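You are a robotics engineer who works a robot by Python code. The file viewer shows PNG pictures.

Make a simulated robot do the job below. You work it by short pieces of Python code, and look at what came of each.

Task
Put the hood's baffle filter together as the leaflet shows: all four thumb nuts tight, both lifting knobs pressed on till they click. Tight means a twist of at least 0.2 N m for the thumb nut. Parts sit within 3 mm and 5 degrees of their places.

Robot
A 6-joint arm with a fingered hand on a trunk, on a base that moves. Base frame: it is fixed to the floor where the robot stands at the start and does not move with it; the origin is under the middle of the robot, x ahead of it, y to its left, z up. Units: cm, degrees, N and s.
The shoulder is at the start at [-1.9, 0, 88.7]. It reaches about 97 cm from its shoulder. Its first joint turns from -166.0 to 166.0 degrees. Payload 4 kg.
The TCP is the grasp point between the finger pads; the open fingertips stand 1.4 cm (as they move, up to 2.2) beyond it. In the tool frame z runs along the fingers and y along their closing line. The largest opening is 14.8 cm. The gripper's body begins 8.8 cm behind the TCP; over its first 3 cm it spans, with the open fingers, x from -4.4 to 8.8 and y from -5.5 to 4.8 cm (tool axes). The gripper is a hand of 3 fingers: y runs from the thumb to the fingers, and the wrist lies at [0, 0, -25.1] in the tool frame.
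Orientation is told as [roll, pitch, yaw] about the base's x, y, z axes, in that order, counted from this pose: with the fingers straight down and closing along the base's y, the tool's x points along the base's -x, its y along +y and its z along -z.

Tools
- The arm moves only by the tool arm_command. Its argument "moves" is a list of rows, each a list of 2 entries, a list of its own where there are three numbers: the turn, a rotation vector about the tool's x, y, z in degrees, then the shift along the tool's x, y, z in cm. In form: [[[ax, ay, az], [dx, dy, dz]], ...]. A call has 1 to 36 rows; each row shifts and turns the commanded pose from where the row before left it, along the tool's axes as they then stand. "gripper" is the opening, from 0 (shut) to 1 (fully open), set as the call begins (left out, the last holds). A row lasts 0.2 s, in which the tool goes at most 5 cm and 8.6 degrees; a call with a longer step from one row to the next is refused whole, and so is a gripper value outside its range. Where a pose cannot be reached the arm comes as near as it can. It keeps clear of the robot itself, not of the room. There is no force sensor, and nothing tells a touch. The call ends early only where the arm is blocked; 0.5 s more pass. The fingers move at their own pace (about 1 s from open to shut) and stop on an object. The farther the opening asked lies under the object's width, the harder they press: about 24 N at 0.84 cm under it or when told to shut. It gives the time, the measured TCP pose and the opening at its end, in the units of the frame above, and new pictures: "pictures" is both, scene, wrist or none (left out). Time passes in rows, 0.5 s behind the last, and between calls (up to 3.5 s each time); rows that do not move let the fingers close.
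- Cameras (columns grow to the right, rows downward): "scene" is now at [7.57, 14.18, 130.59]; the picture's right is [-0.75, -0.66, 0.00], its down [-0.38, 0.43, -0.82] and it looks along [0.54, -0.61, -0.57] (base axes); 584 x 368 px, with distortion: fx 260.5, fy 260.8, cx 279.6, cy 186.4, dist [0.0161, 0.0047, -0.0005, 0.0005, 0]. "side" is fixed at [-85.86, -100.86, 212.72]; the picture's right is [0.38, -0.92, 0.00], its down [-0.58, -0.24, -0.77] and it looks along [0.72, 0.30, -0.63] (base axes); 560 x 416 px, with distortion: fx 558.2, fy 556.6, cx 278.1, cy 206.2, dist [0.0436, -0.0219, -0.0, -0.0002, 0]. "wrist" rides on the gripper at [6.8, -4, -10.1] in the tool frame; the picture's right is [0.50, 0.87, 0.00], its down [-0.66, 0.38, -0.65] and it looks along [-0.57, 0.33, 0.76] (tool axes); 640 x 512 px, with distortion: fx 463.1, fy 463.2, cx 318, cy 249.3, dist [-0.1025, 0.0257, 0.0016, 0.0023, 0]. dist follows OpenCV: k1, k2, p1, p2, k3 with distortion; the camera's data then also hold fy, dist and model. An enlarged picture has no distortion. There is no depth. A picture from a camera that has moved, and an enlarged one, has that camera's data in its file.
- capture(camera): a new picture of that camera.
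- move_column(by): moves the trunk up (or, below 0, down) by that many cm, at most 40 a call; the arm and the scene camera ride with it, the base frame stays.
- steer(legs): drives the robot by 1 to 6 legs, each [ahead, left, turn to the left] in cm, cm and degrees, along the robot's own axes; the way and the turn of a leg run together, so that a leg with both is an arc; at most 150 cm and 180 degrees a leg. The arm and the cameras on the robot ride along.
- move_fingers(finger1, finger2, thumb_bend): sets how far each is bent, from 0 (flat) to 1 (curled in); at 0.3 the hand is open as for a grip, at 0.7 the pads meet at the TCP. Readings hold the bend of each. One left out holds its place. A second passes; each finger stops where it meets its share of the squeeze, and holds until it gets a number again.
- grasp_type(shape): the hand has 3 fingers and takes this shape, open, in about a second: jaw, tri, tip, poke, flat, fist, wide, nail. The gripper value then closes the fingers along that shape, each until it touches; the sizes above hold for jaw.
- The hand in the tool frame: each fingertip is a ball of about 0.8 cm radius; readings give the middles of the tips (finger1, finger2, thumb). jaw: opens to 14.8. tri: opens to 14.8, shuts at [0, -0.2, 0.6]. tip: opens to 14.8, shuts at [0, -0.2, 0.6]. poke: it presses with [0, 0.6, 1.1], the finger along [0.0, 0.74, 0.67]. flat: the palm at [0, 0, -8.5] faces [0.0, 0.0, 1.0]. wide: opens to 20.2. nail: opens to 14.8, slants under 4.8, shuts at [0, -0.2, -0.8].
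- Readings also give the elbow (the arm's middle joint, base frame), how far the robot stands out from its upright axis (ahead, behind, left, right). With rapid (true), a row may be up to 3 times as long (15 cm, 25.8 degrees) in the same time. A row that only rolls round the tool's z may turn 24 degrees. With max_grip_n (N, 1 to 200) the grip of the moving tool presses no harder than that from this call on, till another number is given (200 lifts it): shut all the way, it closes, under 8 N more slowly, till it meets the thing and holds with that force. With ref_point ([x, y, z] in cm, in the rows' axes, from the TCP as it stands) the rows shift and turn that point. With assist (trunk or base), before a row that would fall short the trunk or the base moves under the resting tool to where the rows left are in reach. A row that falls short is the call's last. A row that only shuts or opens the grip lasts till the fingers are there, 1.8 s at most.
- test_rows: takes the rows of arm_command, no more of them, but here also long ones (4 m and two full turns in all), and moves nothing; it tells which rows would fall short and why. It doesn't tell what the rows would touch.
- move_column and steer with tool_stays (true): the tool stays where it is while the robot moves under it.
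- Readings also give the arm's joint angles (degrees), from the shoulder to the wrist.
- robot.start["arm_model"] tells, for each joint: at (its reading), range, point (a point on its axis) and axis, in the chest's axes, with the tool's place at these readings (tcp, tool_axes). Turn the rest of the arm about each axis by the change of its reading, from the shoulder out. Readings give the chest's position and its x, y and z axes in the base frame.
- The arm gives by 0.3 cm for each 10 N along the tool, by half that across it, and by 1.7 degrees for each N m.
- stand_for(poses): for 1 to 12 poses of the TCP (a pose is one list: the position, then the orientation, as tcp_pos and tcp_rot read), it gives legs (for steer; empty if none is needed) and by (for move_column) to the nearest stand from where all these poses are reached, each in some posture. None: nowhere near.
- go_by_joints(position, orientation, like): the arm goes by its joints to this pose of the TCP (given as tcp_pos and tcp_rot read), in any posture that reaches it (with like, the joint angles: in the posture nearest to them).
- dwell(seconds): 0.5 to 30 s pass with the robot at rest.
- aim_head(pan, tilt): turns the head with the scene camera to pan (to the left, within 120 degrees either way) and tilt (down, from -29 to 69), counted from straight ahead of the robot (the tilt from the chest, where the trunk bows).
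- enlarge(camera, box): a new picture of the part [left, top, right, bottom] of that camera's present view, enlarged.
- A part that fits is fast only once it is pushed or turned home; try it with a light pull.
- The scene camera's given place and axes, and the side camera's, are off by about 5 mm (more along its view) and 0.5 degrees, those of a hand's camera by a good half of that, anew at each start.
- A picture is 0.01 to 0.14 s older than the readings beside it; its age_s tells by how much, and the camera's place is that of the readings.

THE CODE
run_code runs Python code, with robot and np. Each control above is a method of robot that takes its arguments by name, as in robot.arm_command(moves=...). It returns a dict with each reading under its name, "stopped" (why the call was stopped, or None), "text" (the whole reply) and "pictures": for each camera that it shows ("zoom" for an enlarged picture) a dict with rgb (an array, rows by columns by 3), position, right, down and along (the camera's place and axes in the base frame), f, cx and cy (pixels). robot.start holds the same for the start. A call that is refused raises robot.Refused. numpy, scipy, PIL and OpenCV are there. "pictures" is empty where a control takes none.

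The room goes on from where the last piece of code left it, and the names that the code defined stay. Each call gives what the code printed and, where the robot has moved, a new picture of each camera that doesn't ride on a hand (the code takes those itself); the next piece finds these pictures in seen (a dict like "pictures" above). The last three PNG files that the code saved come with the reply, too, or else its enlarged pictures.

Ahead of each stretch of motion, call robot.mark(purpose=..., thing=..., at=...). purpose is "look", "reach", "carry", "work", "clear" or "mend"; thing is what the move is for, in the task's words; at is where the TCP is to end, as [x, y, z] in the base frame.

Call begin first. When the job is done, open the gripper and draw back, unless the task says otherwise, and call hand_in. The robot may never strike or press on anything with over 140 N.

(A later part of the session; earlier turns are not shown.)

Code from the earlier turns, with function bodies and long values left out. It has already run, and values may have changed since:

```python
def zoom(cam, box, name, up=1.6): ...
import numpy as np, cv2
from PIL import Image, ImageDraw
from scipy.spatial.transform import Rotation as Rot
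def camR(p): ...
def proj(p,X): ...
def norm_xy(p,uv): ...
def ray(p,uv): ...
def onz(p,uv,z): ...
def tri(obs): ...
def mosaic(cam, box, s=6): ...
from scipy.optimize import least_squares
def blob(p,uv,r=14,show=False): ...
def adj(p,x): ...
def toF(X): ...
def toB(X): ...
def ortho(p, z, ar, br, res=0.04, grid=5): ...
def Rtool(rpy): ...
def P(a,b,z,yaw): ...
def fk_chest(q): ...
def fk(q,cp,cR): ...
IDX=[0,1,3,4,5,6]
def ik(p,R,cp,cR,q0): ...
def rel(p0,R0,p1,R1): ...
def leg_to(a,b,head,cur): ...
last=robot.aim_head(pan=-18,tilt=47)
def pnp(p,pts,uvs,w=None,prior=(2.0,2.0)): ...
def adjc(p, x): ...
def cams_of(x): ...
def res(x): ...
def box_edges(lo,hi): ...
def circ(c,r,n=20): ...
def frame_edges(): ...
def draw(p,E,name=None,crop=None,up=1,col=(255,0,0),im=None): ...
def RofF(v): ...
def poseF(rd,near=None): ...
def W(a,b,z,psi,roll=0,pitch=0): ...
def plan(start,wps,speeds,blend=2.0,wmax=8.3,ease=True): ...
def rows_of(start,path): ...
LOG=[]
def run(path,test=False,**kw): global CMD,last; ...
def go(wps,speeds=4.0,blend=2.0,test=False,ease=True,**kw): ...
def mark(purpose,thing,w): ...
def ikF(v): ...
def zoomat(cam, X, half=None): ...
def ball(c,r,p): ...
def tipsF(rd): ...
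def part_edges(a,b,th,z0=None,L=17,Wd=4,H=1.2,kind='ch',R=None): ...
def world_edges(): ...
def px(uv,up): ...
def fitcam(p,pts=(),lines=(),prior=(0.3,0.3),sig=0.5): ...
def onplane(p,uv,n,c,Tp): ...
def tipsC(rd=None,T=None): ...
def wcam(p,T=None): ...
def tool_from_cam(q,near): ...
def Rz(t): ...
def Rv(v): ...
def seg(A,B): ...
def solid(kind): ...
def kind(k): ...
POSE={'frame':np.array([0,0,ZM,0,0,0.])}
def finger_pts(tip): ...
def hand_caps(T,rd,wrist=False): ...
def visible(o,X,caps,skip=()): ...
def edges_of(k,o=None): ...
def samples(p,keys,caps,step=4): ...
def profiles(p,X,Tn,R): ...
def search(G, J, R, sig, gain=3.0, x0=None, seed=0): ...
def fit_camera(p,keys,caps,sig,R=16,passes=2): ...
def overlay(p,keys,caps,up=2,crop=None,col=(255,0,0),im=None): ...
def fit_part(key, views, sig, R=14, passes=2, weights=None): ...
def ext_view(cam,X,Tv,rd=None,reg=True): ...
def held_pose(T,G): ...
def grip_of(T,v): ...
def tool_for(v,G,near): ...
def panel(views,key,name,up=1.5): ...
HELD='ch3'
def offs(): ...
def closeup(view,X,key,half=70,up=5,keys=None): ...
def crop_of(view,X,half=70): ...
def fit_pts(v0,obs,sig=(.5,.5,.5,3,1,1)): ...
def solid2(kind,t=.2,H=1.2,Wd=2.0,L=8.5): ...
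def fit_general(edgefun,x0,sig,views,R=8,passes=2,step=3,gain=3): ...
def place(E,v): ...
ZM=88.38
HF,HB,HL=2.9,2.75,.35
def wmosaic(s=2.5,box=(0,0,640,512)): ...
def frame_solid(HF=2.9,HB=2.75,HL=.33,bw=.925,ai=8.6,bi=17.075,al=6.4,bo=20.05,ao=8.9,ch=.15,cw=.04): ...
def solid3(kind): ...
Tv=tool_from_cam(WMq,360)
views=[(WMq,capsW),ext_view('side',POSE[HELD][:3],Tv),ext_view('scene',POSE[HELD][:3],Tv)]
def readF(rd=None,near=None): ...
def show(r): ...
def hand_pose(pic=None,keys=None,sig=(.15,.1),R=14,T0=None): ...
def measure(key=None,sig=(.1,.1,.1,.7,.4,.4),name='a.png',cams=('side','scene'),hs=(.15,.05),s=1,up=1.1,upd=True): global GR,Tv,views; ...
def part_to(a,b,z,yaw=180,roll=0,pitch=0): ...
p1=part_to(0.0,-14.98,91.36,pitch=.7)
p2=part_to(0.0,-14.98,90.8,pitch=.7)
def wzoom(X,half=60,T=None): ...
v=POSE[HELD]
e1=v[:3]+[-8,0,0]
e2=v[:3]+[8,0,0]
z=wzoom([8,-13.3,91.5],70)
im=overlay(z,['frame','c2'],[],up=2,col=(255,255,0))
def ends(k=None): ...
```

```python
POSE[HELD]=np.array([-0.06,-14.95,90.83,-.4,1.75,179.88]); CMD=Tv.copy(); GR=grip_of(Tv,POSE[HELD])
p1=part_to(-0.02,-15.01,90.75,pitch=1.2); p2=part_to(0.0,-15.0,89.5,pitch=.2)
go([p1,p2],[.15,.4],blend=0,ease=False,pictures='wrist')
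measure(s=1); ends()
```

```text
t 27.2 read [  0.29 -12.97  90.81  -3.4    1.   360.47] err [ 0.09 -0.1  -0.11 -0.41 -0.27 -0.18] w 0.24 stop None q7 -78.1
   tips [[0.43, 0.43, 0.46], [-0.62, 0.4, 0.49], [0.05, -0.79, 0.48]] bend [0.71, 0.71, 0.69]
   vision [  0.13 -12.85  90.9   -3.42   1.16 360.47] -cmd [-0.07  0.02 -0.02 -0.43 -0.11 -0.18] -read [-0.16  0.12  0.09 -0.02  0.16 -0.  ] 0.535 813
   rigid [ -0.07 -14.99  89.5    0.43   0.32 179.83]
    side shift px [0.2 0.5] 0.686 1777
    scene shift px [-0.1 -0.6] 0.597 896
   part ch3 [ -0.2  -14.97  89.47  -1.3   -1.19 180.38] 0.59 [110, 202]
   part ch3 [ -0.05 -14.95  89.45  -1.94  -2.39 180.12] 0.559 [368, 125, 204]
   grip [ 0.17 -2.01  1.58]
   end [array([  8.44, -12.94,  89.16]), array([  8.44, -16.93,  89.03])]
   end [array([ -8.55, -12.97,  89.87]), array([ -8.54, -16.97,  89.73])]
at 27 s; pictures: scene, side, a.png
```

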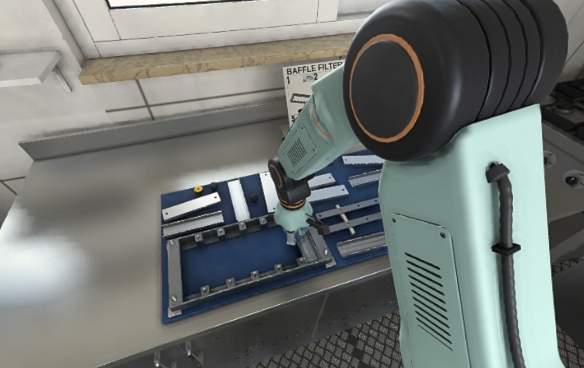

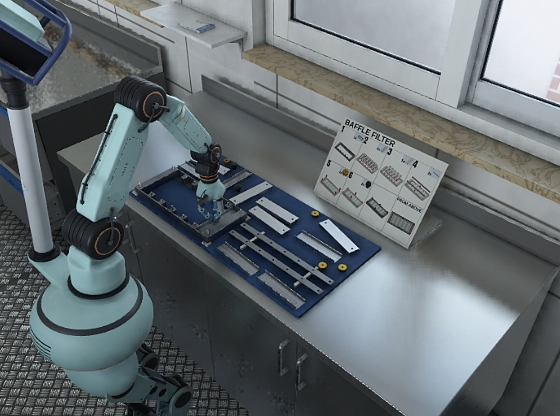

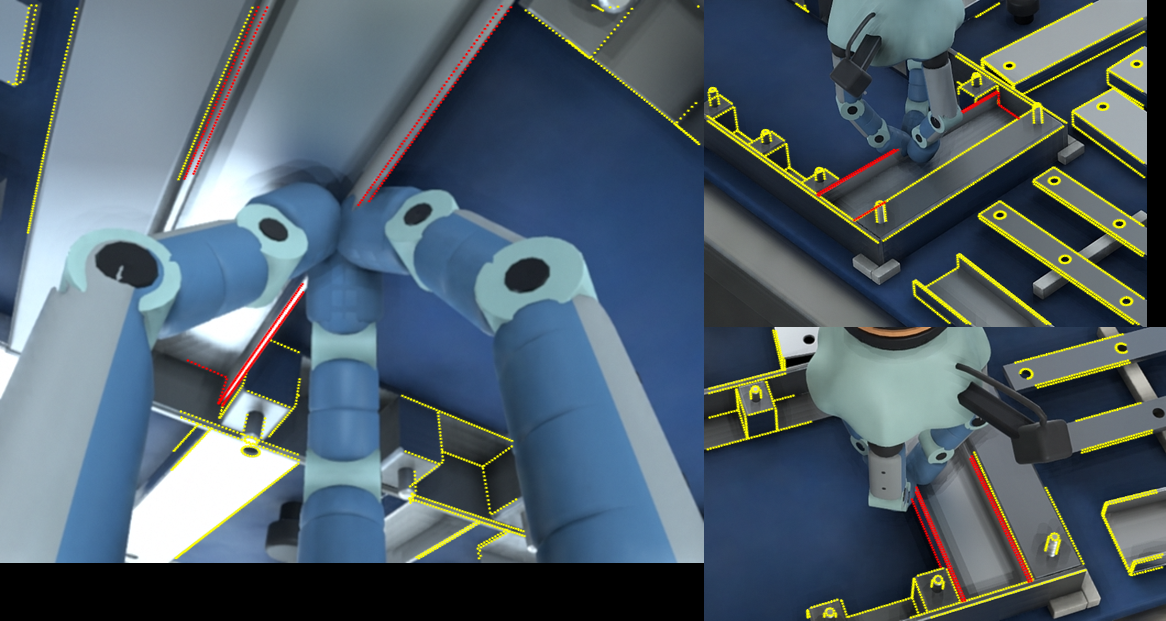

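```python
CMD=Tv.copy()
p=CMD+[0.06,0,-0.72,0,0,0]
go([p],.36,ease=False,pictures='wrist')
measure(s=1,name=None,cams=('scene',),sig=(.1,.1,.1,1,1.5,.4)); ends()
```

```text
t 28.1 read [  0.23 -13.02  90.23  -3.4    0.9  360.47] err [ 0.05 -0.17  0.05  0.02 -0.26  0.  ] w 0.24 stop None q7 -77.8
   tips [[0.43, 0.43, 0.46], [-0.62, 0.4, 0.49], [0.05, -0.79, 0.48]] bend [0.71, 0.71, 0.69]
   vision [  0.15 -12.81  90.3   -3.43   1.05 360.39] -cmd [-0.04  0.04  0.12 -0.01 -0.1  -0.07] -read [-0.08  0.22  0.07 -0.03  0.15 -0.08] 0.518 816
   rigid [  -0.03  -14.91   88.85   -1.93   -2.28 -179.95]
    scene shift px [-0.5 -0.2] 0.589 864
   part ch3 [  -0.03  -14.97   88.89   -0.52   -1.37 -180.39] 0.527 [185]
   part ch3 [  -0.06  -14.96   88.92   -0.43   -0.68 -180.12] 0.537 [364, 182]
   grip [ 0.2  -2.07  1.52]
   end [array([  8.45, -12.98,  88.83]), array([  8.44, -16.98,  88.8 ])]
   end [array([ -8.55, -12.94,  89.04]), array([ -8.56, -16.94,  89.01])]
at 28 s; pictures: scene, side, 213_zoom.png
```

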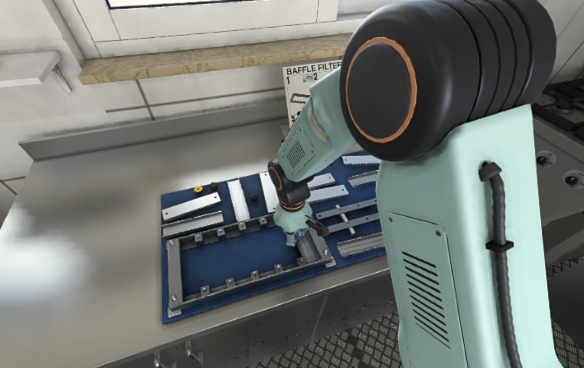

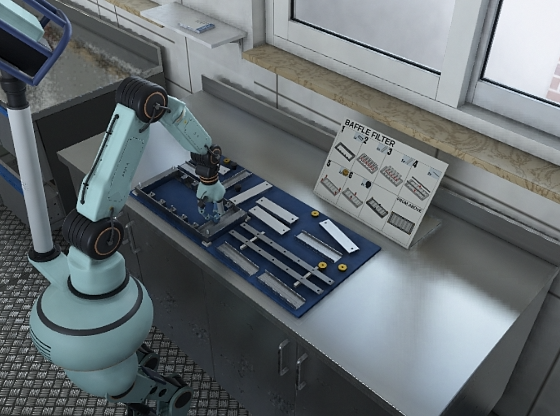

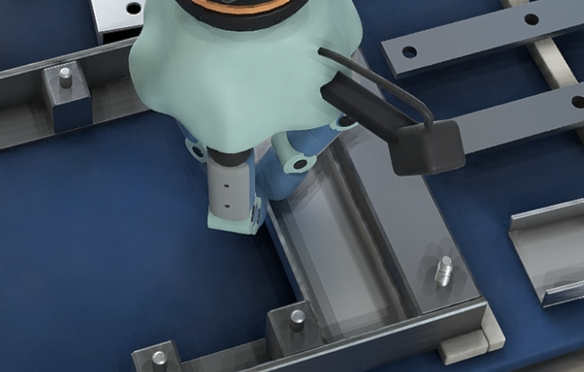

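```python
def settle(path,n=1): return np.vstack([path]+[path[-1:]]*n)
def flange_grasp(k,psi,z,off=0.0):
    v=POSE[k]; R=RofF(W(0,0,0,psi)); p=v[:3]+R@[off,1.925+.33,0]; return W(p[0],p[1],z,psi)
ZG=ZM+.15+1.40   # TCP height with the thumb on a channel's floor
mark('clear','first channel',CMD+[0,.2,4,0,0,0])
up=W(CMD[0],CMD[1]+.25,94.5,360)
p0=CMD+[0,.2,.05,0,0,0]
run(np.vstack([[p0,p0],plan(p0,[up],1.6,ease=False)]),gripper=0.10)
POSE['ch3']=np.array([0,-15,ZM+HL,0,0,180.]); HELD=None
g=flange_grasp('ch4',270,ZG)
mark('reach','second channel',g)
run(settle(plan(CMD,[W(3,-19,96.5,345),g+[0,0,5.5,0,0,0],g+[0,0,1.9,0,0,0]],[3.5,4.2,1.3],blend=[3,2,0])),pictures='wrist')
Tv,q=hand_pose()
Image.fromarray(overlay(q,list(POSE),hand_caps(Tv,last,True),up=1.3)).save('a.png')
vw=[ext_view('side',[0,-15,89],Tv),ext_view('scene',[0,-15,89],Tv)]
fit_part('ch3',vw,[.05,.05,.1,.5,.5,.2]); panel(vw,'ch3','b.png',1.3)
```

```text
t 29.5 read [  0.38 -12.6   94.31   0.4   -0.2  360.17] err [ 0.2  -0.   -0.19  0.4  -0.2   0.17] w 1.38 stop None q7 -85.2
   tips [[1.21, 0.7, 0.67], [-1.3, 0.81, 0.63], [0.0, -1.45, 0.57]] bend [0.66, 0.66, 0.66]
t 32.9 read [ 17.33 -46.77  91.63   0.2    0.3  270.07] err [ 0.22 -0.05 -0.2   0.2   0.3   0.07] w 1.38 stop None q7 -29.2
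   tips [[1.21, 0.7, 0.67], [-1.3, 0.81, 0.63], [0.0, -1.45, 0.57]] bend [0.66, 0.66, 0.66]
   vision [ 17.15 -46.79  91.59   0.37   0.34 270.12] -cmd [ 0.04 -0.07 -0.24  0.37  0.34  0.12] -read [-0.18 -0.02 -0.04  0.17  0.04  0.06] 0.572 541
    side shift px [-0.1  0.4] 0.669 2069
    scene shift px [-0.1 -0.4] 0.586 1913
   part ch3 [ -0.05 -14.98  88.77   0.34   0.09 179.93] 0.597 [155, 417]
at 33 s; pictures: scene, side, a.png, b.png
```

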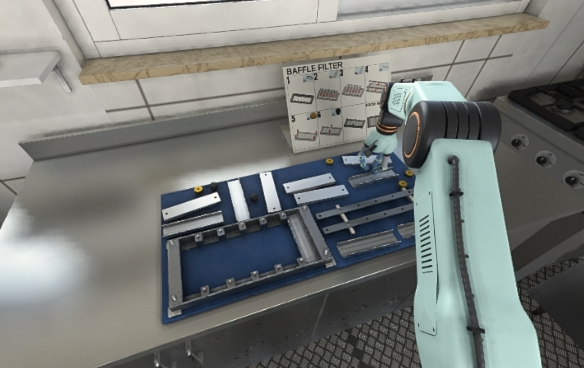

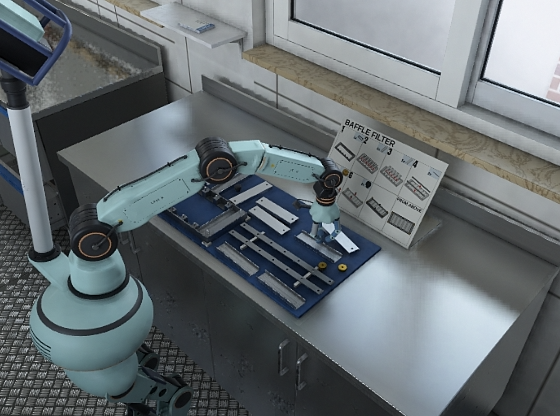

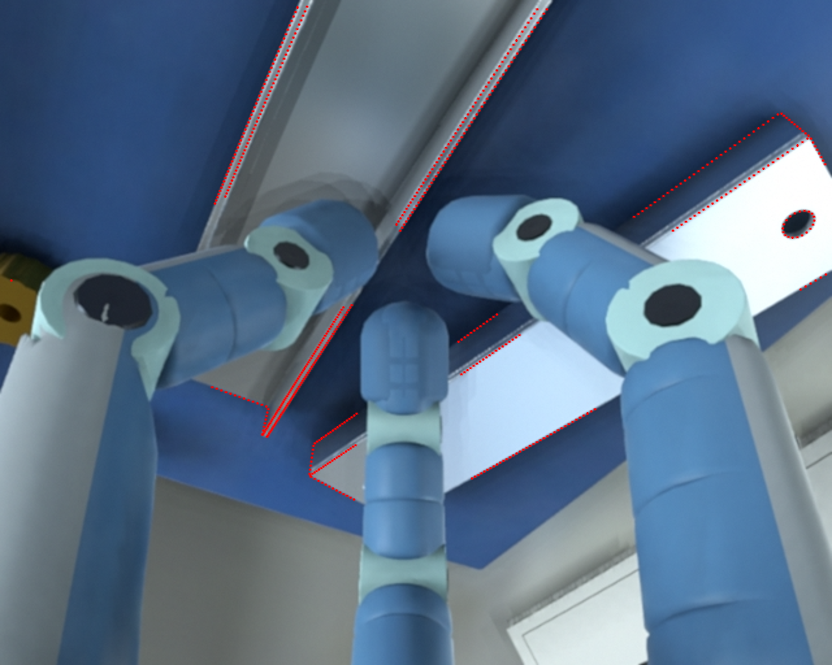

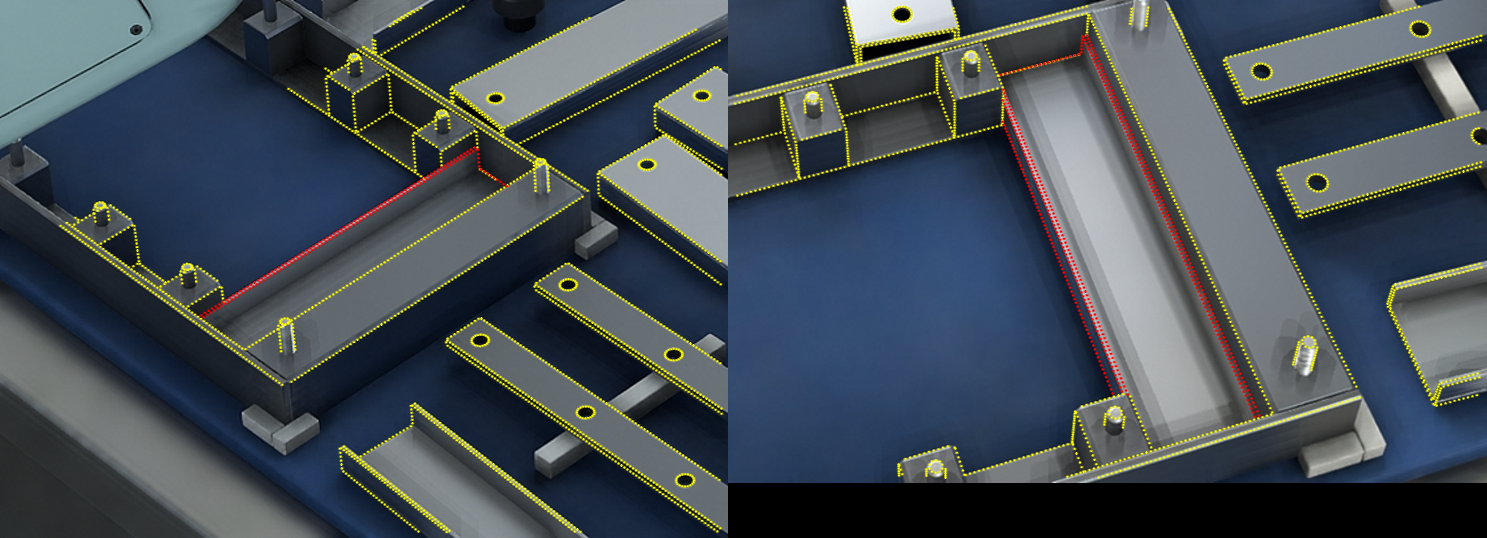

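```python
OFF=np.array([.06,-.16,.05,0,0,.1])
def pick_flange(k,psi,off=0.0):
    global CMD,HELD,GR
    CMD=Tv.copy(); g=flange_grasp(k,psi,ZG,off)
    go([g+[0,0,1.2,0,0,0],g],[.7,.6],blend=0,ease=False)
    g2=g.copy(); g2[2]-=.08; g2[:3]-=RofF(g)@[0,.15,0]
    run([g2]*3,gripper=0,max_grip_n=18)
    HELD=k; v=POSE[k].copy(); GR=grip_of(g2,v); GR=(np.array([GR[0][0],-2.07,1.5]),GR[1])
def with_droop(d=2.3):
    global GR
    GR=(GR[0],Rot.from_euler('x',-d,degrees=True).as_matrix()@GR[1])
pick_flange('ch4',270)
print(GR[1].round(3)); with_droop(); print(GR[1].round(3))
hov=tool_for(np.array([0,-9,ZM+HF+.45,0,0,180.]),GR,360); print(hov)
```

```text
t 34.0 read [ 17.14 -46.5   89.94  -0.5    0.   269.97] err [ 0.03  0.22  0.01 -0.5   0.   -0.03] w 1.38 stop None q7 -28.6
   tips [[1.21, 0.7, 0.67], [-1.3, 0.81, 0.63], [0.0, -1.45, 0.57]] bend [0.66, 0.66, 0.66]
t 35.1 read [ 16.94 -46.57  90.05  -0.5    0.   270.07] err [-0.02  0.15  0.2  -0.5   0.    0.07] w 0.2 stop None q7 -28.6
   tips [[0.6, 0.42, 0.45], [-0.49, 0.4, 0.45], [0.05, -0.83, 0.5]] bend [0.71, 0.71, 0.69]
[[ 1.  0.  0.]
 [ 0. -1.  0.]
 [ 0.  0. -1.]]
[[ 1.     0.     0.   ]
 [ 0.    -0.999 -0.04 ]
 [ 0.     0.04  -0.999]]
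[ -0.          -6.87146991  93.14571878  -2.3          0.         360.        ]
at 35 s; pictures: scene, side
```

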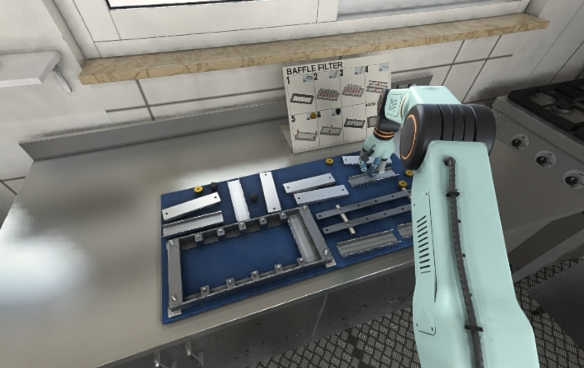

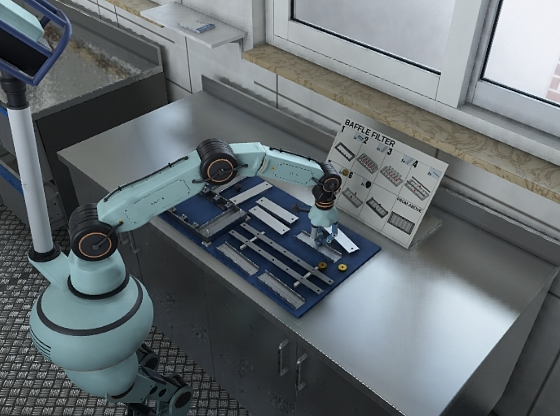

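```python
last['pictures']={}
POSE[HELD]=np.array([14.85,-46.72,ZM,0,0,90.])
Tv,q=hand_pose(keys=[k for k in POSE if k!=HELD])
views=[(q,hand_caps(Tv,last,True)),ext_view('side',POSE[HELD][:3],Tv)]
fit_part(HELD,views,[.1,.1,.03,.5,.2,.5]); GR=grip_of(Tv,POSE[HELD]); print(GR[0].round(2),GR[1].round(3)); with_droop(1.5)
panel(views,HELD,'b.png',1.1)
hov=tool_for(np.array([0,-9,ZM+HF+.45,0,0,180.]),GR,360); print(hov)
mark('carry','second channel',hov-[0,0,3,0,0,0])
l=CMD+[0,0,6.2,0,0,0]; l[3:5]=0
run(settle(plan(CMD,[l,hov+[0,0,3.0,0,0,0],hov],[1.8,4,1.1],blend=[2.5,1.5,0])),pictures='wrist')
measure(s=1); ends()
```

```text
vision [ 16.97 -46.53  89.92  -0.63   0.09 270.07] -cmd [ 0.01  0.19  0.07 -0.63  0.09  0.07] -read [ 0.03  0.04 -0.13 -0.13  0.09  0.  ] 0.518 192
    side shift px [0.4 0.6] 0.785 1388
   part ch4 [ 14.82 -46.65  88.43  -0.81   0.02  89.87] 0.622 [364, 409]
[-0.12 -2.13  1.51] [[ 1.     0.003  0.002]
 [ 0.004 -1.    -0.025]
 [ 0.002  0.025 -1.   ]]
[ -0.12117415  -6.80085883  93.12698038  -2.93927447   0.11731235 360.19806548]
t 39.1 read [  0.05  -6.6   93.41  -3.1    0.5  360.27] err [ 0.17  0.2   0.28 -0.16  0.38  0.07] w 0.15 stop None q7 -69.7
   tips [[0.5, 0.31, 0.44], [-0.49, 0.4, 0.45], [0.04, -0.87, 0.57]] bend [0.71, 0.71, 0.69]
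   vision [  0.05  -6.62  93.39  -3.04   0.62 360.11] -cmd [ 0.17  0.18  0.27 -0.1   0.5  -0.09] -read [-0.01 -0.02 -0.02  0.06  0.12 -0.16] 0.536 1035
   rigid [  0.15  -8.82  92.     0.1   -0.5  179.91]
    side shift px [-0.   0.6] 0.66 1832
    scene shift px [-0.  -0.2] 0.585 1098
   part ch4 [  0.17  -8.75  91.94   0.48  -0.55 179.78] 0.651 [386, 258]
   part ch4 [  0.18  -8.74  91.94   0.33  -0.58 179.84] 0.617 [362, 385, 258]
   grip [-0.14 -2.04  1.57]
   end [array([ 8.68, -6.77, 91.84]), array([  8.67, -10.77,  91.86])]
   end [array([-8.32, -6.72, 92.01]), array([ -8.33, -10.72,  92.03])]
at 39 s; pictures: scene, side, b.png, a.png
```

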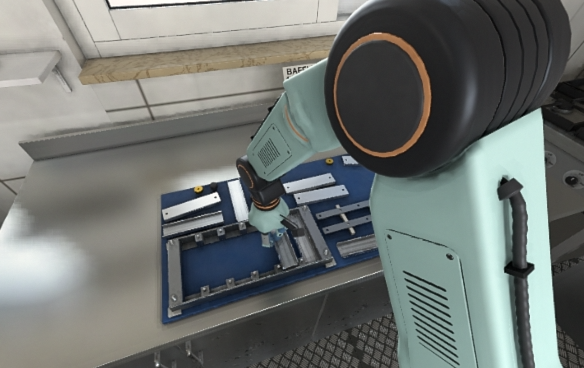

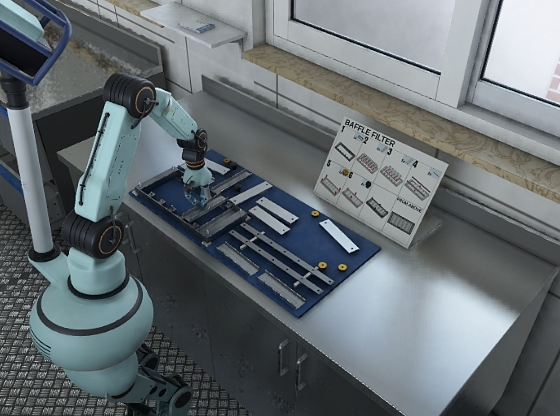

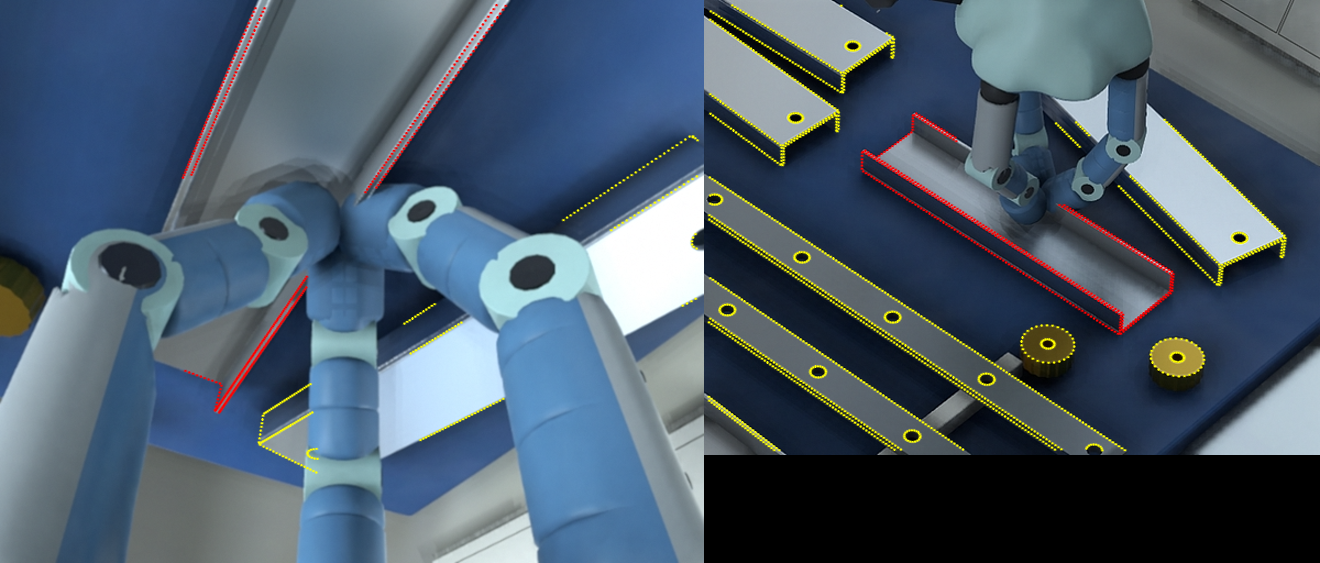

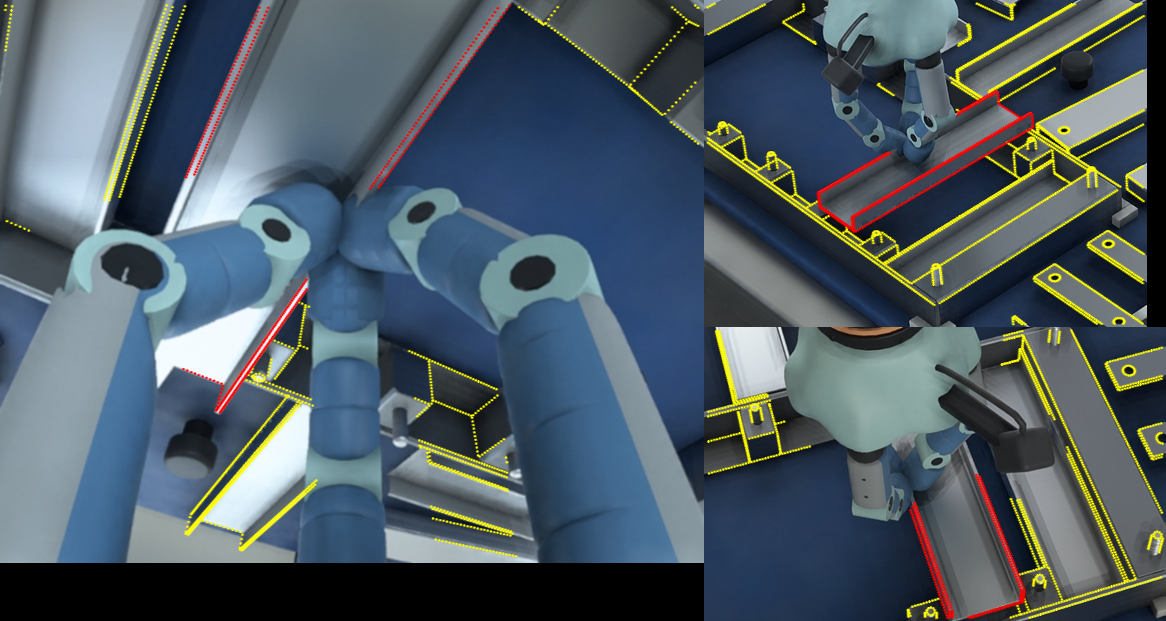

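```python
def H(v): M=np.eye(4); M[:3,:3]=RofF(v); M[:3,3]=v[:3]; return M
def V(M,near):
    e=Rot.from_matrix(M[:3,:3]@np.diag([-1.,1,-1])).as_euler('xyz',degrees=True); e[2]+=360*np.round((near-e[2])/360); return np.r_[M[:3,3],e]
print(len(LOG))
starts={7:(0.19,-13.49,93.54,-1.47,-0.1,360.11),8:(0.38,-12.84,92.76,-2.53,-0.5,360.54),9:(0.1,-12.83,92.27,-2.61,-0.28,360.53),10:(0.13,-12.85,90.9,-3.42,1.16,360.47),13:(17.15,-46.79,91.59,0.37,0.34,270.12)}
Tc=H(LOG[0][0]); CH=[LOG[0][0]]
for i in range(1,len(LOG)):
    s0=np.array(starts[i]) if i in starts else LOG[i-1][0]
    Tc=Tc@np.linalg.inv(H(s0))@H(LOG[i][0]); CH.append(V(Tc,LOG[i][0][5]))
qp=None
for i,(c,rd) in enumerate(LOG):
    m=poseF(rd,c[5]); qc=ikF(CH[i])[0]
    cp=np.array(rd['chest position']); cR=np.array(rd['chest axes']).T
    print(i,'err',(m-CH[i]).round(2),' qerr',(np.array(rd['joint angles'])-qc)[IDX].round(1),' dq',(qc-qp)[IDX].round(1) if qp is not None else '', rd['chest position'],rd['chest axes'][2]); qp=qc
```

```text
16
0 err [-0.17  0.14 -0.11 -0.   -0.1  -0.23]  qerr [-0.1 -0.2  0.4 -0.1 -0.3  0.3]  dq  [-4.37, -10.74, 113.3] [0.12, -0.0456, 0.9917]
1 err [ 0.08  0.05  0.09  0.   -0.1   0.17]  qerr [-0.1  0.3 -0.8  0.   0.4 -0.1]  dq [-0.1  3.9  0.6  0.  -4.6  0. ] [-4.38, -10.74, 113.3] [0.12, -0.0456, 0.9917]
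2 err [ 0.12  0.03  0.13  0.   -0.1   0.17]  qerr [ 0.   0.3 -0.7 -0.1  0.3 -0.2]  dq [ 0.  -0.2  1.2  0.1 -1.   0. ] [-4.38, -10.73, 113.3] [0.1199, -0.0455, 0.9917]
3 err [ 0.18 -0.03  0.34  0.   -0.1   0.17]  qerr [ 0.   0.2 -0.8 -0.1  0.5 -0.2]  dq [ 0.   0.2  0.2  0.  -0.3  0. ] [-4.42, -10.71, 113.3] [0.1195, -0.0454, 0.9918]
4 err [ 0.08 -0.11  0.1   0.   -0.1   0.17]  qerr [ 0.   0.5 -1.2 -0.1  0.6 -0.2]  dq [ 0.  -0.1  0.   0.   0.1  0. ] [-4.41, -10.72, 113.29] [0.1197, -0.0455, 0.9918]
5 err [ 0.06  0.05  0.13  0.1  -0.1   0.17]  qerr [-0.1  0.4 -1.   0.   0.4 -0.1]  dq [ 0.  -2.6 -1.2 -0.1  3.8  0. ] [-4.37, -10.74, 113.3] [0.12, -0.0456, 0.9917]
6 err [-0.07 -0.08  0.13 -0.08  0.15 -0.1 ]  qerr [ 0.1  0.2 -0.4  0.   0.5  0. ]  dq [-11.1 -37.9  75.3  -4.6 -37.7 -75.6] [-4.37, -10.74, 113.3] [0.12, -0.0456, 0.9917]
7 err [ 0.34 -0.11  0.02  0.17 -0.15  0.13]  qerr [ 0.2  0.2 -0.6  0.2  0.2 -0.4]  dq [-1.6  1.  -0.1 -2.5 -0.5  3.4] [-4.36, -10.74, 113.3] [0.1201, -0.0456, 0.9917]
8 err [ 0.12 -0.04  0.12  0.25 -0.18  0.13]  qerr [ 0.2  0.  -0.3  0.3  0.2 -0.6]  dq [ 0.   0.5  0.4 -0.3 -0.9  0.4] [-4.38, -10.74, 113.3] [0.12, -0.0457, 0.9917]
9 err [ 0.1  -0.21 -0.03 -0.27 -0.23  0.02]  qerr [ 0.   0.1  0.  -0.6 -0.1  0.4]  dq [-0.1  2.4 -1.3 -0.3  0.4  0.2] [-4.35, -10.73, 113.3] [0.1202, -0.0456, 0.9917]
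10 err [-0.01 -0.27  0.1  -0.27 -0.32  0.02]  qerr [ 0.  -0.1  0.  -0.6 -0.2  0.5]  dq [ 0.   1.   0.  -0.2 -0.9  0.2] [-4.37, -10.73, 113.3] [0.12, -0.0456, 0.9917]
11 err [ 0.13 -0.07 -0.13  0.11 -0.27  0.19]  qerr [ 0.   0.2 -0.2  0.  -0.1 -0.2]  dq [ 1.6 -6.   0.3  6.6  3.9 -6.7] [-4.38, -10.74, 113.3] [0.12, -0.0456, 0.9917]
12 err [ 0.24 -0.09  0.05  0.27  0.01  0.09]  qerr [ 0.1  0.2 -0.6  0.1  0.3  0. ]  dq [ 32.3  35.7 -62.9   4.5  28.3  55.8] [-4.38, -10.74, 113.3] [0.1199, -0.0456, 0.9917]
13 err [ 0.21  0.06  0.02 -0.06  0.05  0.11]  qerr [-0.1  0.4 -0.9 -0.1  0.6  0. ]  dq [-0.3  1.3  0.3 -0.5 -1.4  0.6] [-4.38, -10.74, 113.3] [0.12, -0.0456, 0.9917]
14 err [ 0.16 -0.01  0.21 -0.06  0.05  0.21]  qerr [-0.1  0.1 -0.6  0.   0.5  0.1]  dq [ 0.  -0.2  0.6  0.  -0.4 -0.1] [-4.38, -10.74, 113.3] [0.1199, -0.0456, 0.9917]
15 err [ 0.15 -0.03  0.2  -0.11 -0.06  0.21]  qerr [ 0.   0.1 -0.5 -0.2  0.5 -0.1]  dq [-41.8 -33.9  60.1 -11.2 -25.8 -40.9] [-4.37, -10.74, 113.3] [0.12, -0.0457, 0.9917]
at 39 s; pictures: none, as the robot has not moved
```

```python
good=[0,1,2,5,6,7,8,11,12,13,15]
def rig(x): M=np.eye(4); M[:3,:3]=Rot.from_rotvec(np.radians(x[3:])).as_matrix(); M[:3,3]=x[:3]+np.array([8,-20,92])-M[:3,:3]@[8,-20,92]; return M
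f=lambda x: np.concatenate([(V(rig(x)@H(CH[i]),CH[i][5])-readF(LOG[i][1],CH[i][5]))/[.1,.1,.1,.15,.15,.15] for i in good])
x=least_squares(f,np.zeros(6)).x; print(x.round(2))
CMD=V(rig(x)@H(CH[-1]),360); print(CMD.round(2),(Tv-CMD).round(2))
def cmd_for(a,b,z,yaw=180,roll=None,pitch=None,key=None):
    # commanded pose that moves the held part from where it was seen to the given place
    v=POSE[key or HELD]; tgt=np.array([a,b,z,v[3] if roll is None else roll,v[4] if pitch is None else pitch,v[5] if yaw is None else yaw],float)
    M=lambda u:np.block([[Rv(u),u[:3,None]],[np.zeros((1,3)),np.ones((1,1))]])
    return V(M(tgt)@np.linalg.inv(M(v))@H(CMD),CMD[5])
p1=cmd_for(0,-9,91.5); p2=cmd_for(0,-9,90.5)
run([p1,p1,(p1+p2)/2,p2],pictures='wrist')
measure(s=1); ends()
```

```text
[ 0.16 -0.18  0.1   0.01 -0.07  0.19]
[ -0.04  -6.62  93.26  -2.98   0.49 360.15] [ 0.09 -0.    0.14 -0.06  0.13 -0.04]
t 40.2 read [ -0.12  -6.84  92.09  -3.1    0.5  360.27] err [ 0.11  0.03  0.27 -0.12  0.01 -0.04] w 0.15 stop None q7 -69.4
   tips [[0.5, 0.31, 0.44], [-0.49, 0.4, 0.45], [0.04, -0.87, 0.57]] bend [0.71, 0.71, 0.69]
   vision [ -0.23  -6.82  92.15  -3.14   0.57 360.37] -cmd [-0.    0.06  0.32 -0.17  0.08  0.06] -read [-0.11  0.03  0.06 -0.04  0.07  0.1 ] 0.537 1006
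   rigid [  -0.09   -8.94   90.69    0.43   -0.53 -179.9 ]
    side shift px [0.4 0.7] 0.653 1825
    scene shift px [-0.2 -0.5] 0.574 1054
   part ch4 [  -0.11   -8.96   90.66    0.48   -2.11 -180.2 ] 0.67 [344, 207]
   part ch4 [  -0.09   -8.95   90.66    0.33   -2.17 -180.15] 0.625 [370, 344, 212]
   grip [-0.14 -2.05  1.6 ]
   end [array([ 8.41, -6.97, 90.33]), array([  8.4 , -10.97,  90.35])]
   end [array([-8.58, -6.93, 90.97]), array([ -8.59, -10.93,  91.  ])]
at 40 s; pictures: scene, side, a.png
```

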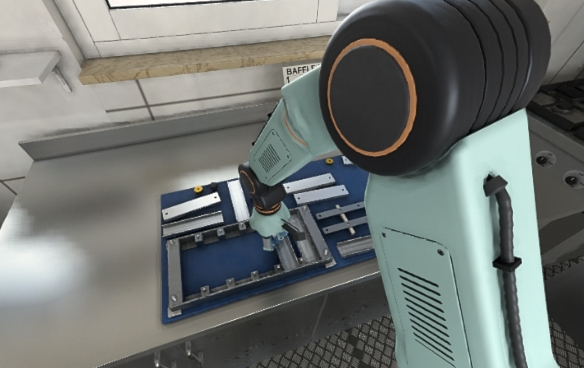

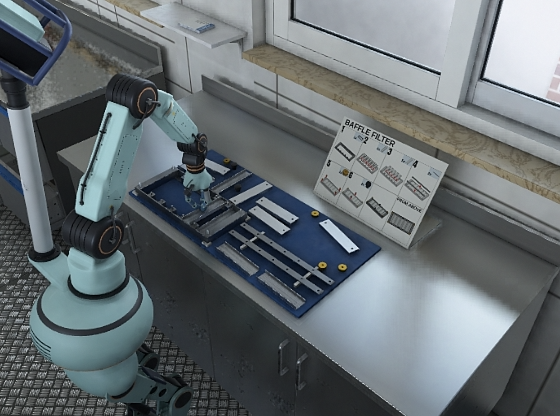

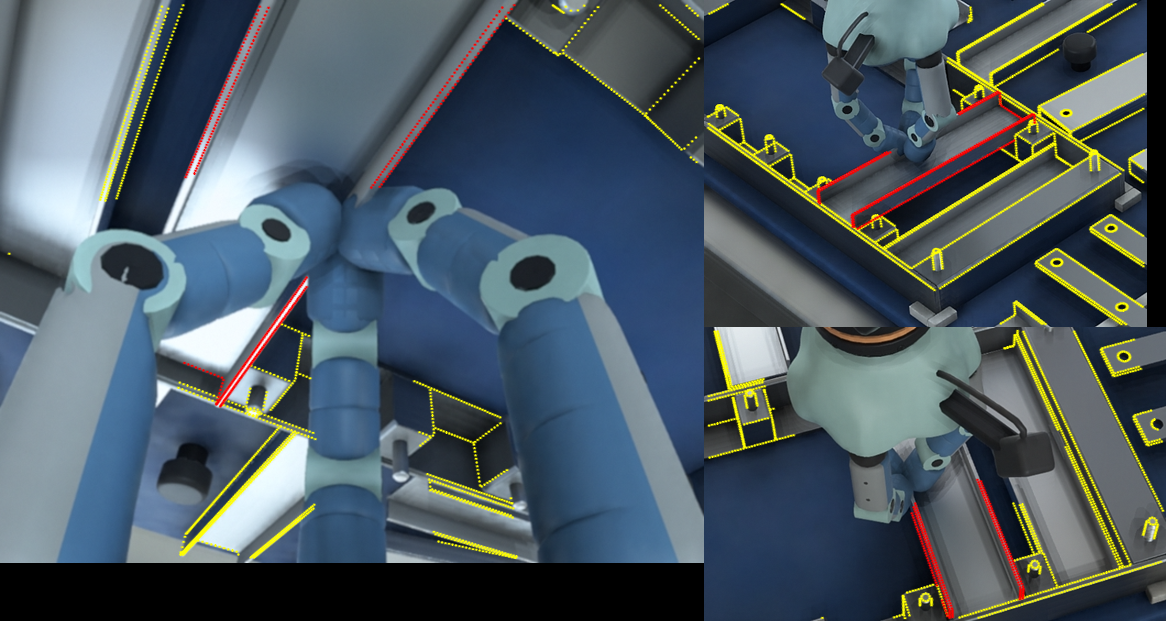

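```python
p1=cmd_for(-0.01,-9.01,90.7); p2=cmd_for(0.0,-9.0,88.9)
go([p1,p2],[.15,.45],blend=0,ease=False,pictures='wrist')
measure(s=1,sig=(.1,.1,.1,1,1.5,.4)); ends()
```

```text
t 41.5 read [ -0.13  -6.89  90.25  -3.1    0.5  360.27] err [ 0.01  0.03  0.19 -0.12  0.01 -0.19] w 0.15 stop None q7 -69.1
   tips [[0.5, 0.31, 0.44], [-0.49, 0.4, 0.45], [0.04, -0.87, 0.57]] bend [0.71, 0.71, 0.69]
   vision [ -0.15  -6.93  90.31  -3.07   0.44 360.37] -cmd [-0.01 -0.01  0.25 -0.1  -0.05 -0.08] -read [-0.02 -0.04  0.06  0.03 -0.06  0.11] 0.508 898
   rigid [ -0.01  -9.06  88.83   0.26  -2.03 179.86]
    side shift px [0.4 0.6] 0.655 1840
    scene shift px [-0.   0.4] 0.565 1041
   part ch4 [  0.01  -9.07  88.87   0.52  -0.41 179.94] 0.651 [258, 162]
   part ch4 [  0.02  -9.06  88.87   0.38  -0.45 179.98] 0.623 [361, 259, 163]
   grip [-0.17 -2.05  1.55]
   end [array([ 8.52, -7.06, 88.79]), array([  8.52, -11.06,  88.82])]
   end [array([-8.48, -7.06, 88.92]), array([ -8.48, -11.06,  88.95])]
at 42 s; pictures: scene, side, a.png
```

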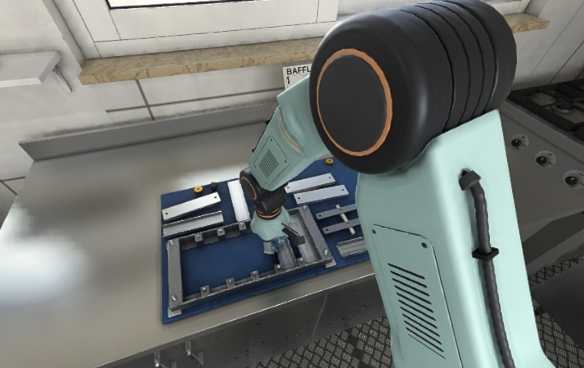

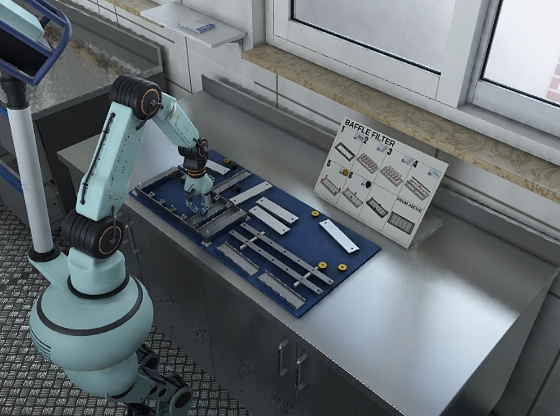

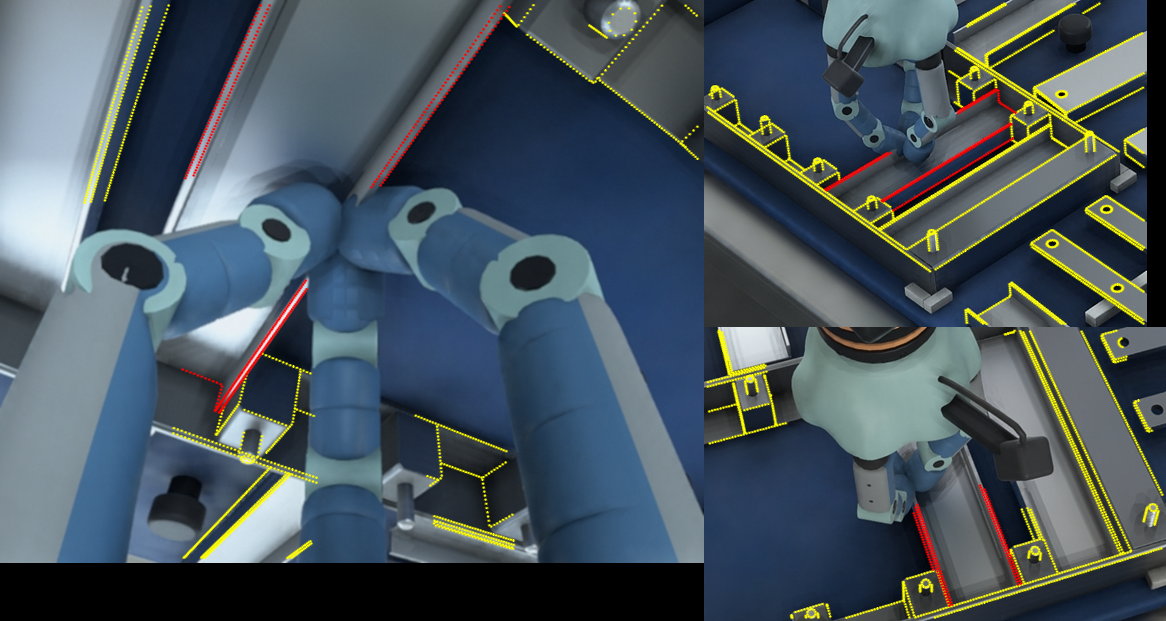

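```python
def release_and_reach(slot,nxt,psi,name_prev,name_next,via=None,off=0.0,g_open=0.10,side=.2):
    global HELD,Tv
    mark('clear',name_prev,CMD+[0,0,4,0,0,0])
    p0=CMD.copy(); p0[:3]+=RofF(CMD)@[0,side,0]+[0,0,.05]
    up=W(p0[0],p0[1],94.3,CMD[5])
    POSE[HELD]=np.array([0,slot,ZM+HL+.03,0,0,180.]); prev=HELD; HELD=None
    run(np.vstack([[p0,p0],plan(p0,[up],1.5,ease=False)]),gripper=g_open)
    g=flange_grasp(nxt,psi,ZG,off)
    mark('reach',name_next,g)
    d=g-up; d[2]=0; L=np.linalg.norm(d[:2]); first=up+d*min(.3,3/L)+[0,0,1.6,0,0,0]
    run(settle(plan(CMD,[first,g+[0,0,5.3,0,0,0],g+[0,0,1.9,0,0,0]],[3.0,4.2,1.3],blend=[2,2,0])),pictures='wrist')
    Tv,q=hand_pose()
    Image.fromarray(overlay(q,list(POSE),hand_caps(Tv,last,True),up=1.0)).save('a.png')
def pick_flange(k,psi,off=0.0):
    global HELD,GR
    e=Tv-CMD; e[3:]=0; e[2]=np.clip(e[2],-.1,.15)
    g=flange_grasp(k,psi,ZG,off)
    go([g-e+[0,0,1.2,0,0,0],g-e],[.7,.6],blend=0,ease=False)
    g2=g.copy(); g2[2]-=.08; g2[:3]-=RofF(g)@[0,.15,0]
    run([g2-e]*3,gripper=0,max_grip_n=18)
    HELD=k; GR=grip_of(g2,POSE[k]); GR=(np.array([GR[0][0],-2.06,1.55]),GR[1]); with_droop(2.6)
def carry_to(slot,psi,name,zh=ZM+HF+.4):
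    yaw=held_pose(W(0,0,0,psi),GR)[5]; yaw=180*np.round(yaw/180)
    hov=tool_for(np.array([0,slot,zh,0,0,yaw]),GR,psi)
    mark('carry',name,hov-[0,0,3,0,0,0])
    l=CMD+[0,0,6.0,0,0,0]
    run(settle(plan(CMD,[l,hov+[0,0,3.0,0,0,0],hov],[1.8,4,1.1],blend=[2.5,1.5,0])),pictures='wrist')
    measure(s=1); ends()
POSE['ch2'][:2]=[19.54,-1.0]
release_and_reach(-9,'ch2',360,'second channel','third channel')
```

```text
t 43.0 read [ -0.11  -6.78  94.46  -0.    -0.2  360.17] err [ 0.03 -0.05  0.16 -0.   -0.2  -0.29] w 1.49 stop None q7 -75.2
   tips [[1.27, 0.81, 0.58], [-1.24, 0.78, 0.63], [-0.01, -1.58, 0.6]] bend [0.66, 0.66, 0.66]
t 45.2 read [ 19.55   1.23  91.81  -0.2   -0.   359.87] err [ 0.01 -0.03 -0.02 -0.2  -0.   -0.13] w 1.5 stop None q7 -72.9
   tips [[1.27, 0.81, 0.58], [-1.24, 0.78, 0.63], [-0.01, -1.58, 0.6]] bend [0.66, 0.66, 0.66]
   vision [ 19.52   1.15  91.88   0.    -0.21 359.9 ] -cmd [-0.02 -0.11  0.05  0.   -0.21 -0.1 ] -read [-0.04 -0.08  0.07  0.2  -0.21  0.03] 0.621 704
at 45 s; pictures: scene, side, a.png
```

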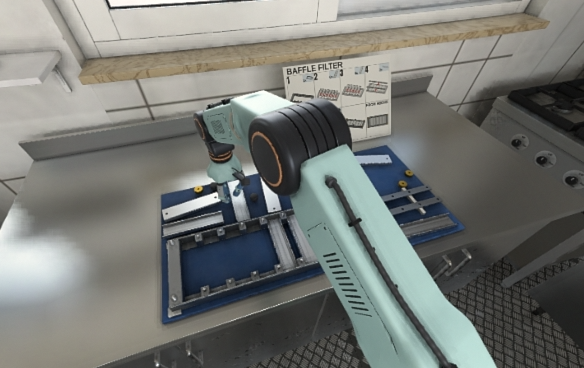

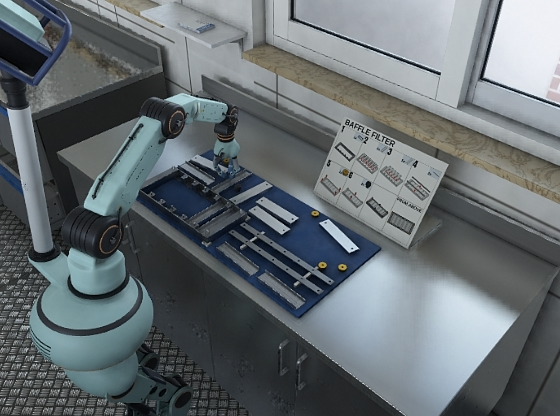

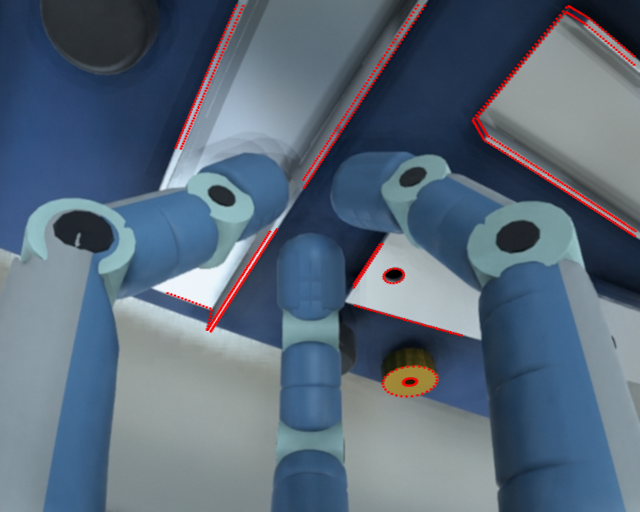

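```python
pick_flange('ch2',360); carry_to(-3,360,'third channel')
```

```text
t 46.4 read [ 19.66   1.31  89.82  -0.2   -0.   359.87] err [ 0.1  -0.05 -0.06 -0.2  -0.   -0.13] w 1.49 stop None q7 -72.9
   tips [[1.27, 0.81, 0.58], [-1.24, 0.78, 0.63], [-0.01, -1.58, 0.6]] bend [0.66, 0.66, 0.66]
t 47.4 read [ 19.62   1.07  90.09  -0.2   -0.   359.87] err [ 0.06 -0.14  0.29 -0.2  -0.   -0.13] w 0.12 stop None q7 -72.9
   tips [[0.57, 0.52, 0.6], [-0.61, 0.44, 0.63], [-0.02, -0.91, 0.63]] bend [0.7, 0.7, 0.69]
t 50.2 read [  0.17  -0.81  93.18  -2.5    0.2  359.77] err [ 0.17  0.06  0.05  0.1   0.2  -0.23] w 0.1 stop None q7 -62.3
   tips [[0.51, 0.47, 0.47], [-0.47, 0.44, 0.6], [0.02, -0.79, 0.45]] bend [0.71, 0.71, 0.69]
   vision [  0.09  -0.75  93.24  -2.58   0.4  359.8 ] -cmd [ 0.09  0.13  0.1   0.02  0.4  -0.2 ] -read [-0.08  0.06  0.06 -0.08  0.2   0.03] 0.528 876
   rigid [ 0.08 -2.87 91.78  0.02  0.4  -0.2 ]
    side shift px [0.1 0.6] 0.669 1993
    scene shift px [-0.2 -0.1] 0.604 1016
   part ch2 [ 0.17 -2.92 91.77 -0.73 -0.42 -0.57] 0.649 [382, 225]
   part ch2 [ 0.18 -2.88 91.74 -0.49 -0.28 -0.4 ] 0.584 [371, 382, 225]
   grip [-0.11 -2.06  1.59]
   end [array([-8.33, -4.82, 91.71]), array([-8.3 , -0.82, 91.68])]
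   end [array([ 8.67, -4.94, 91.8 ]), array([ 8.7 , -0.94, 91.76])]
at 50 s; pictures: scene, side, a.png
```

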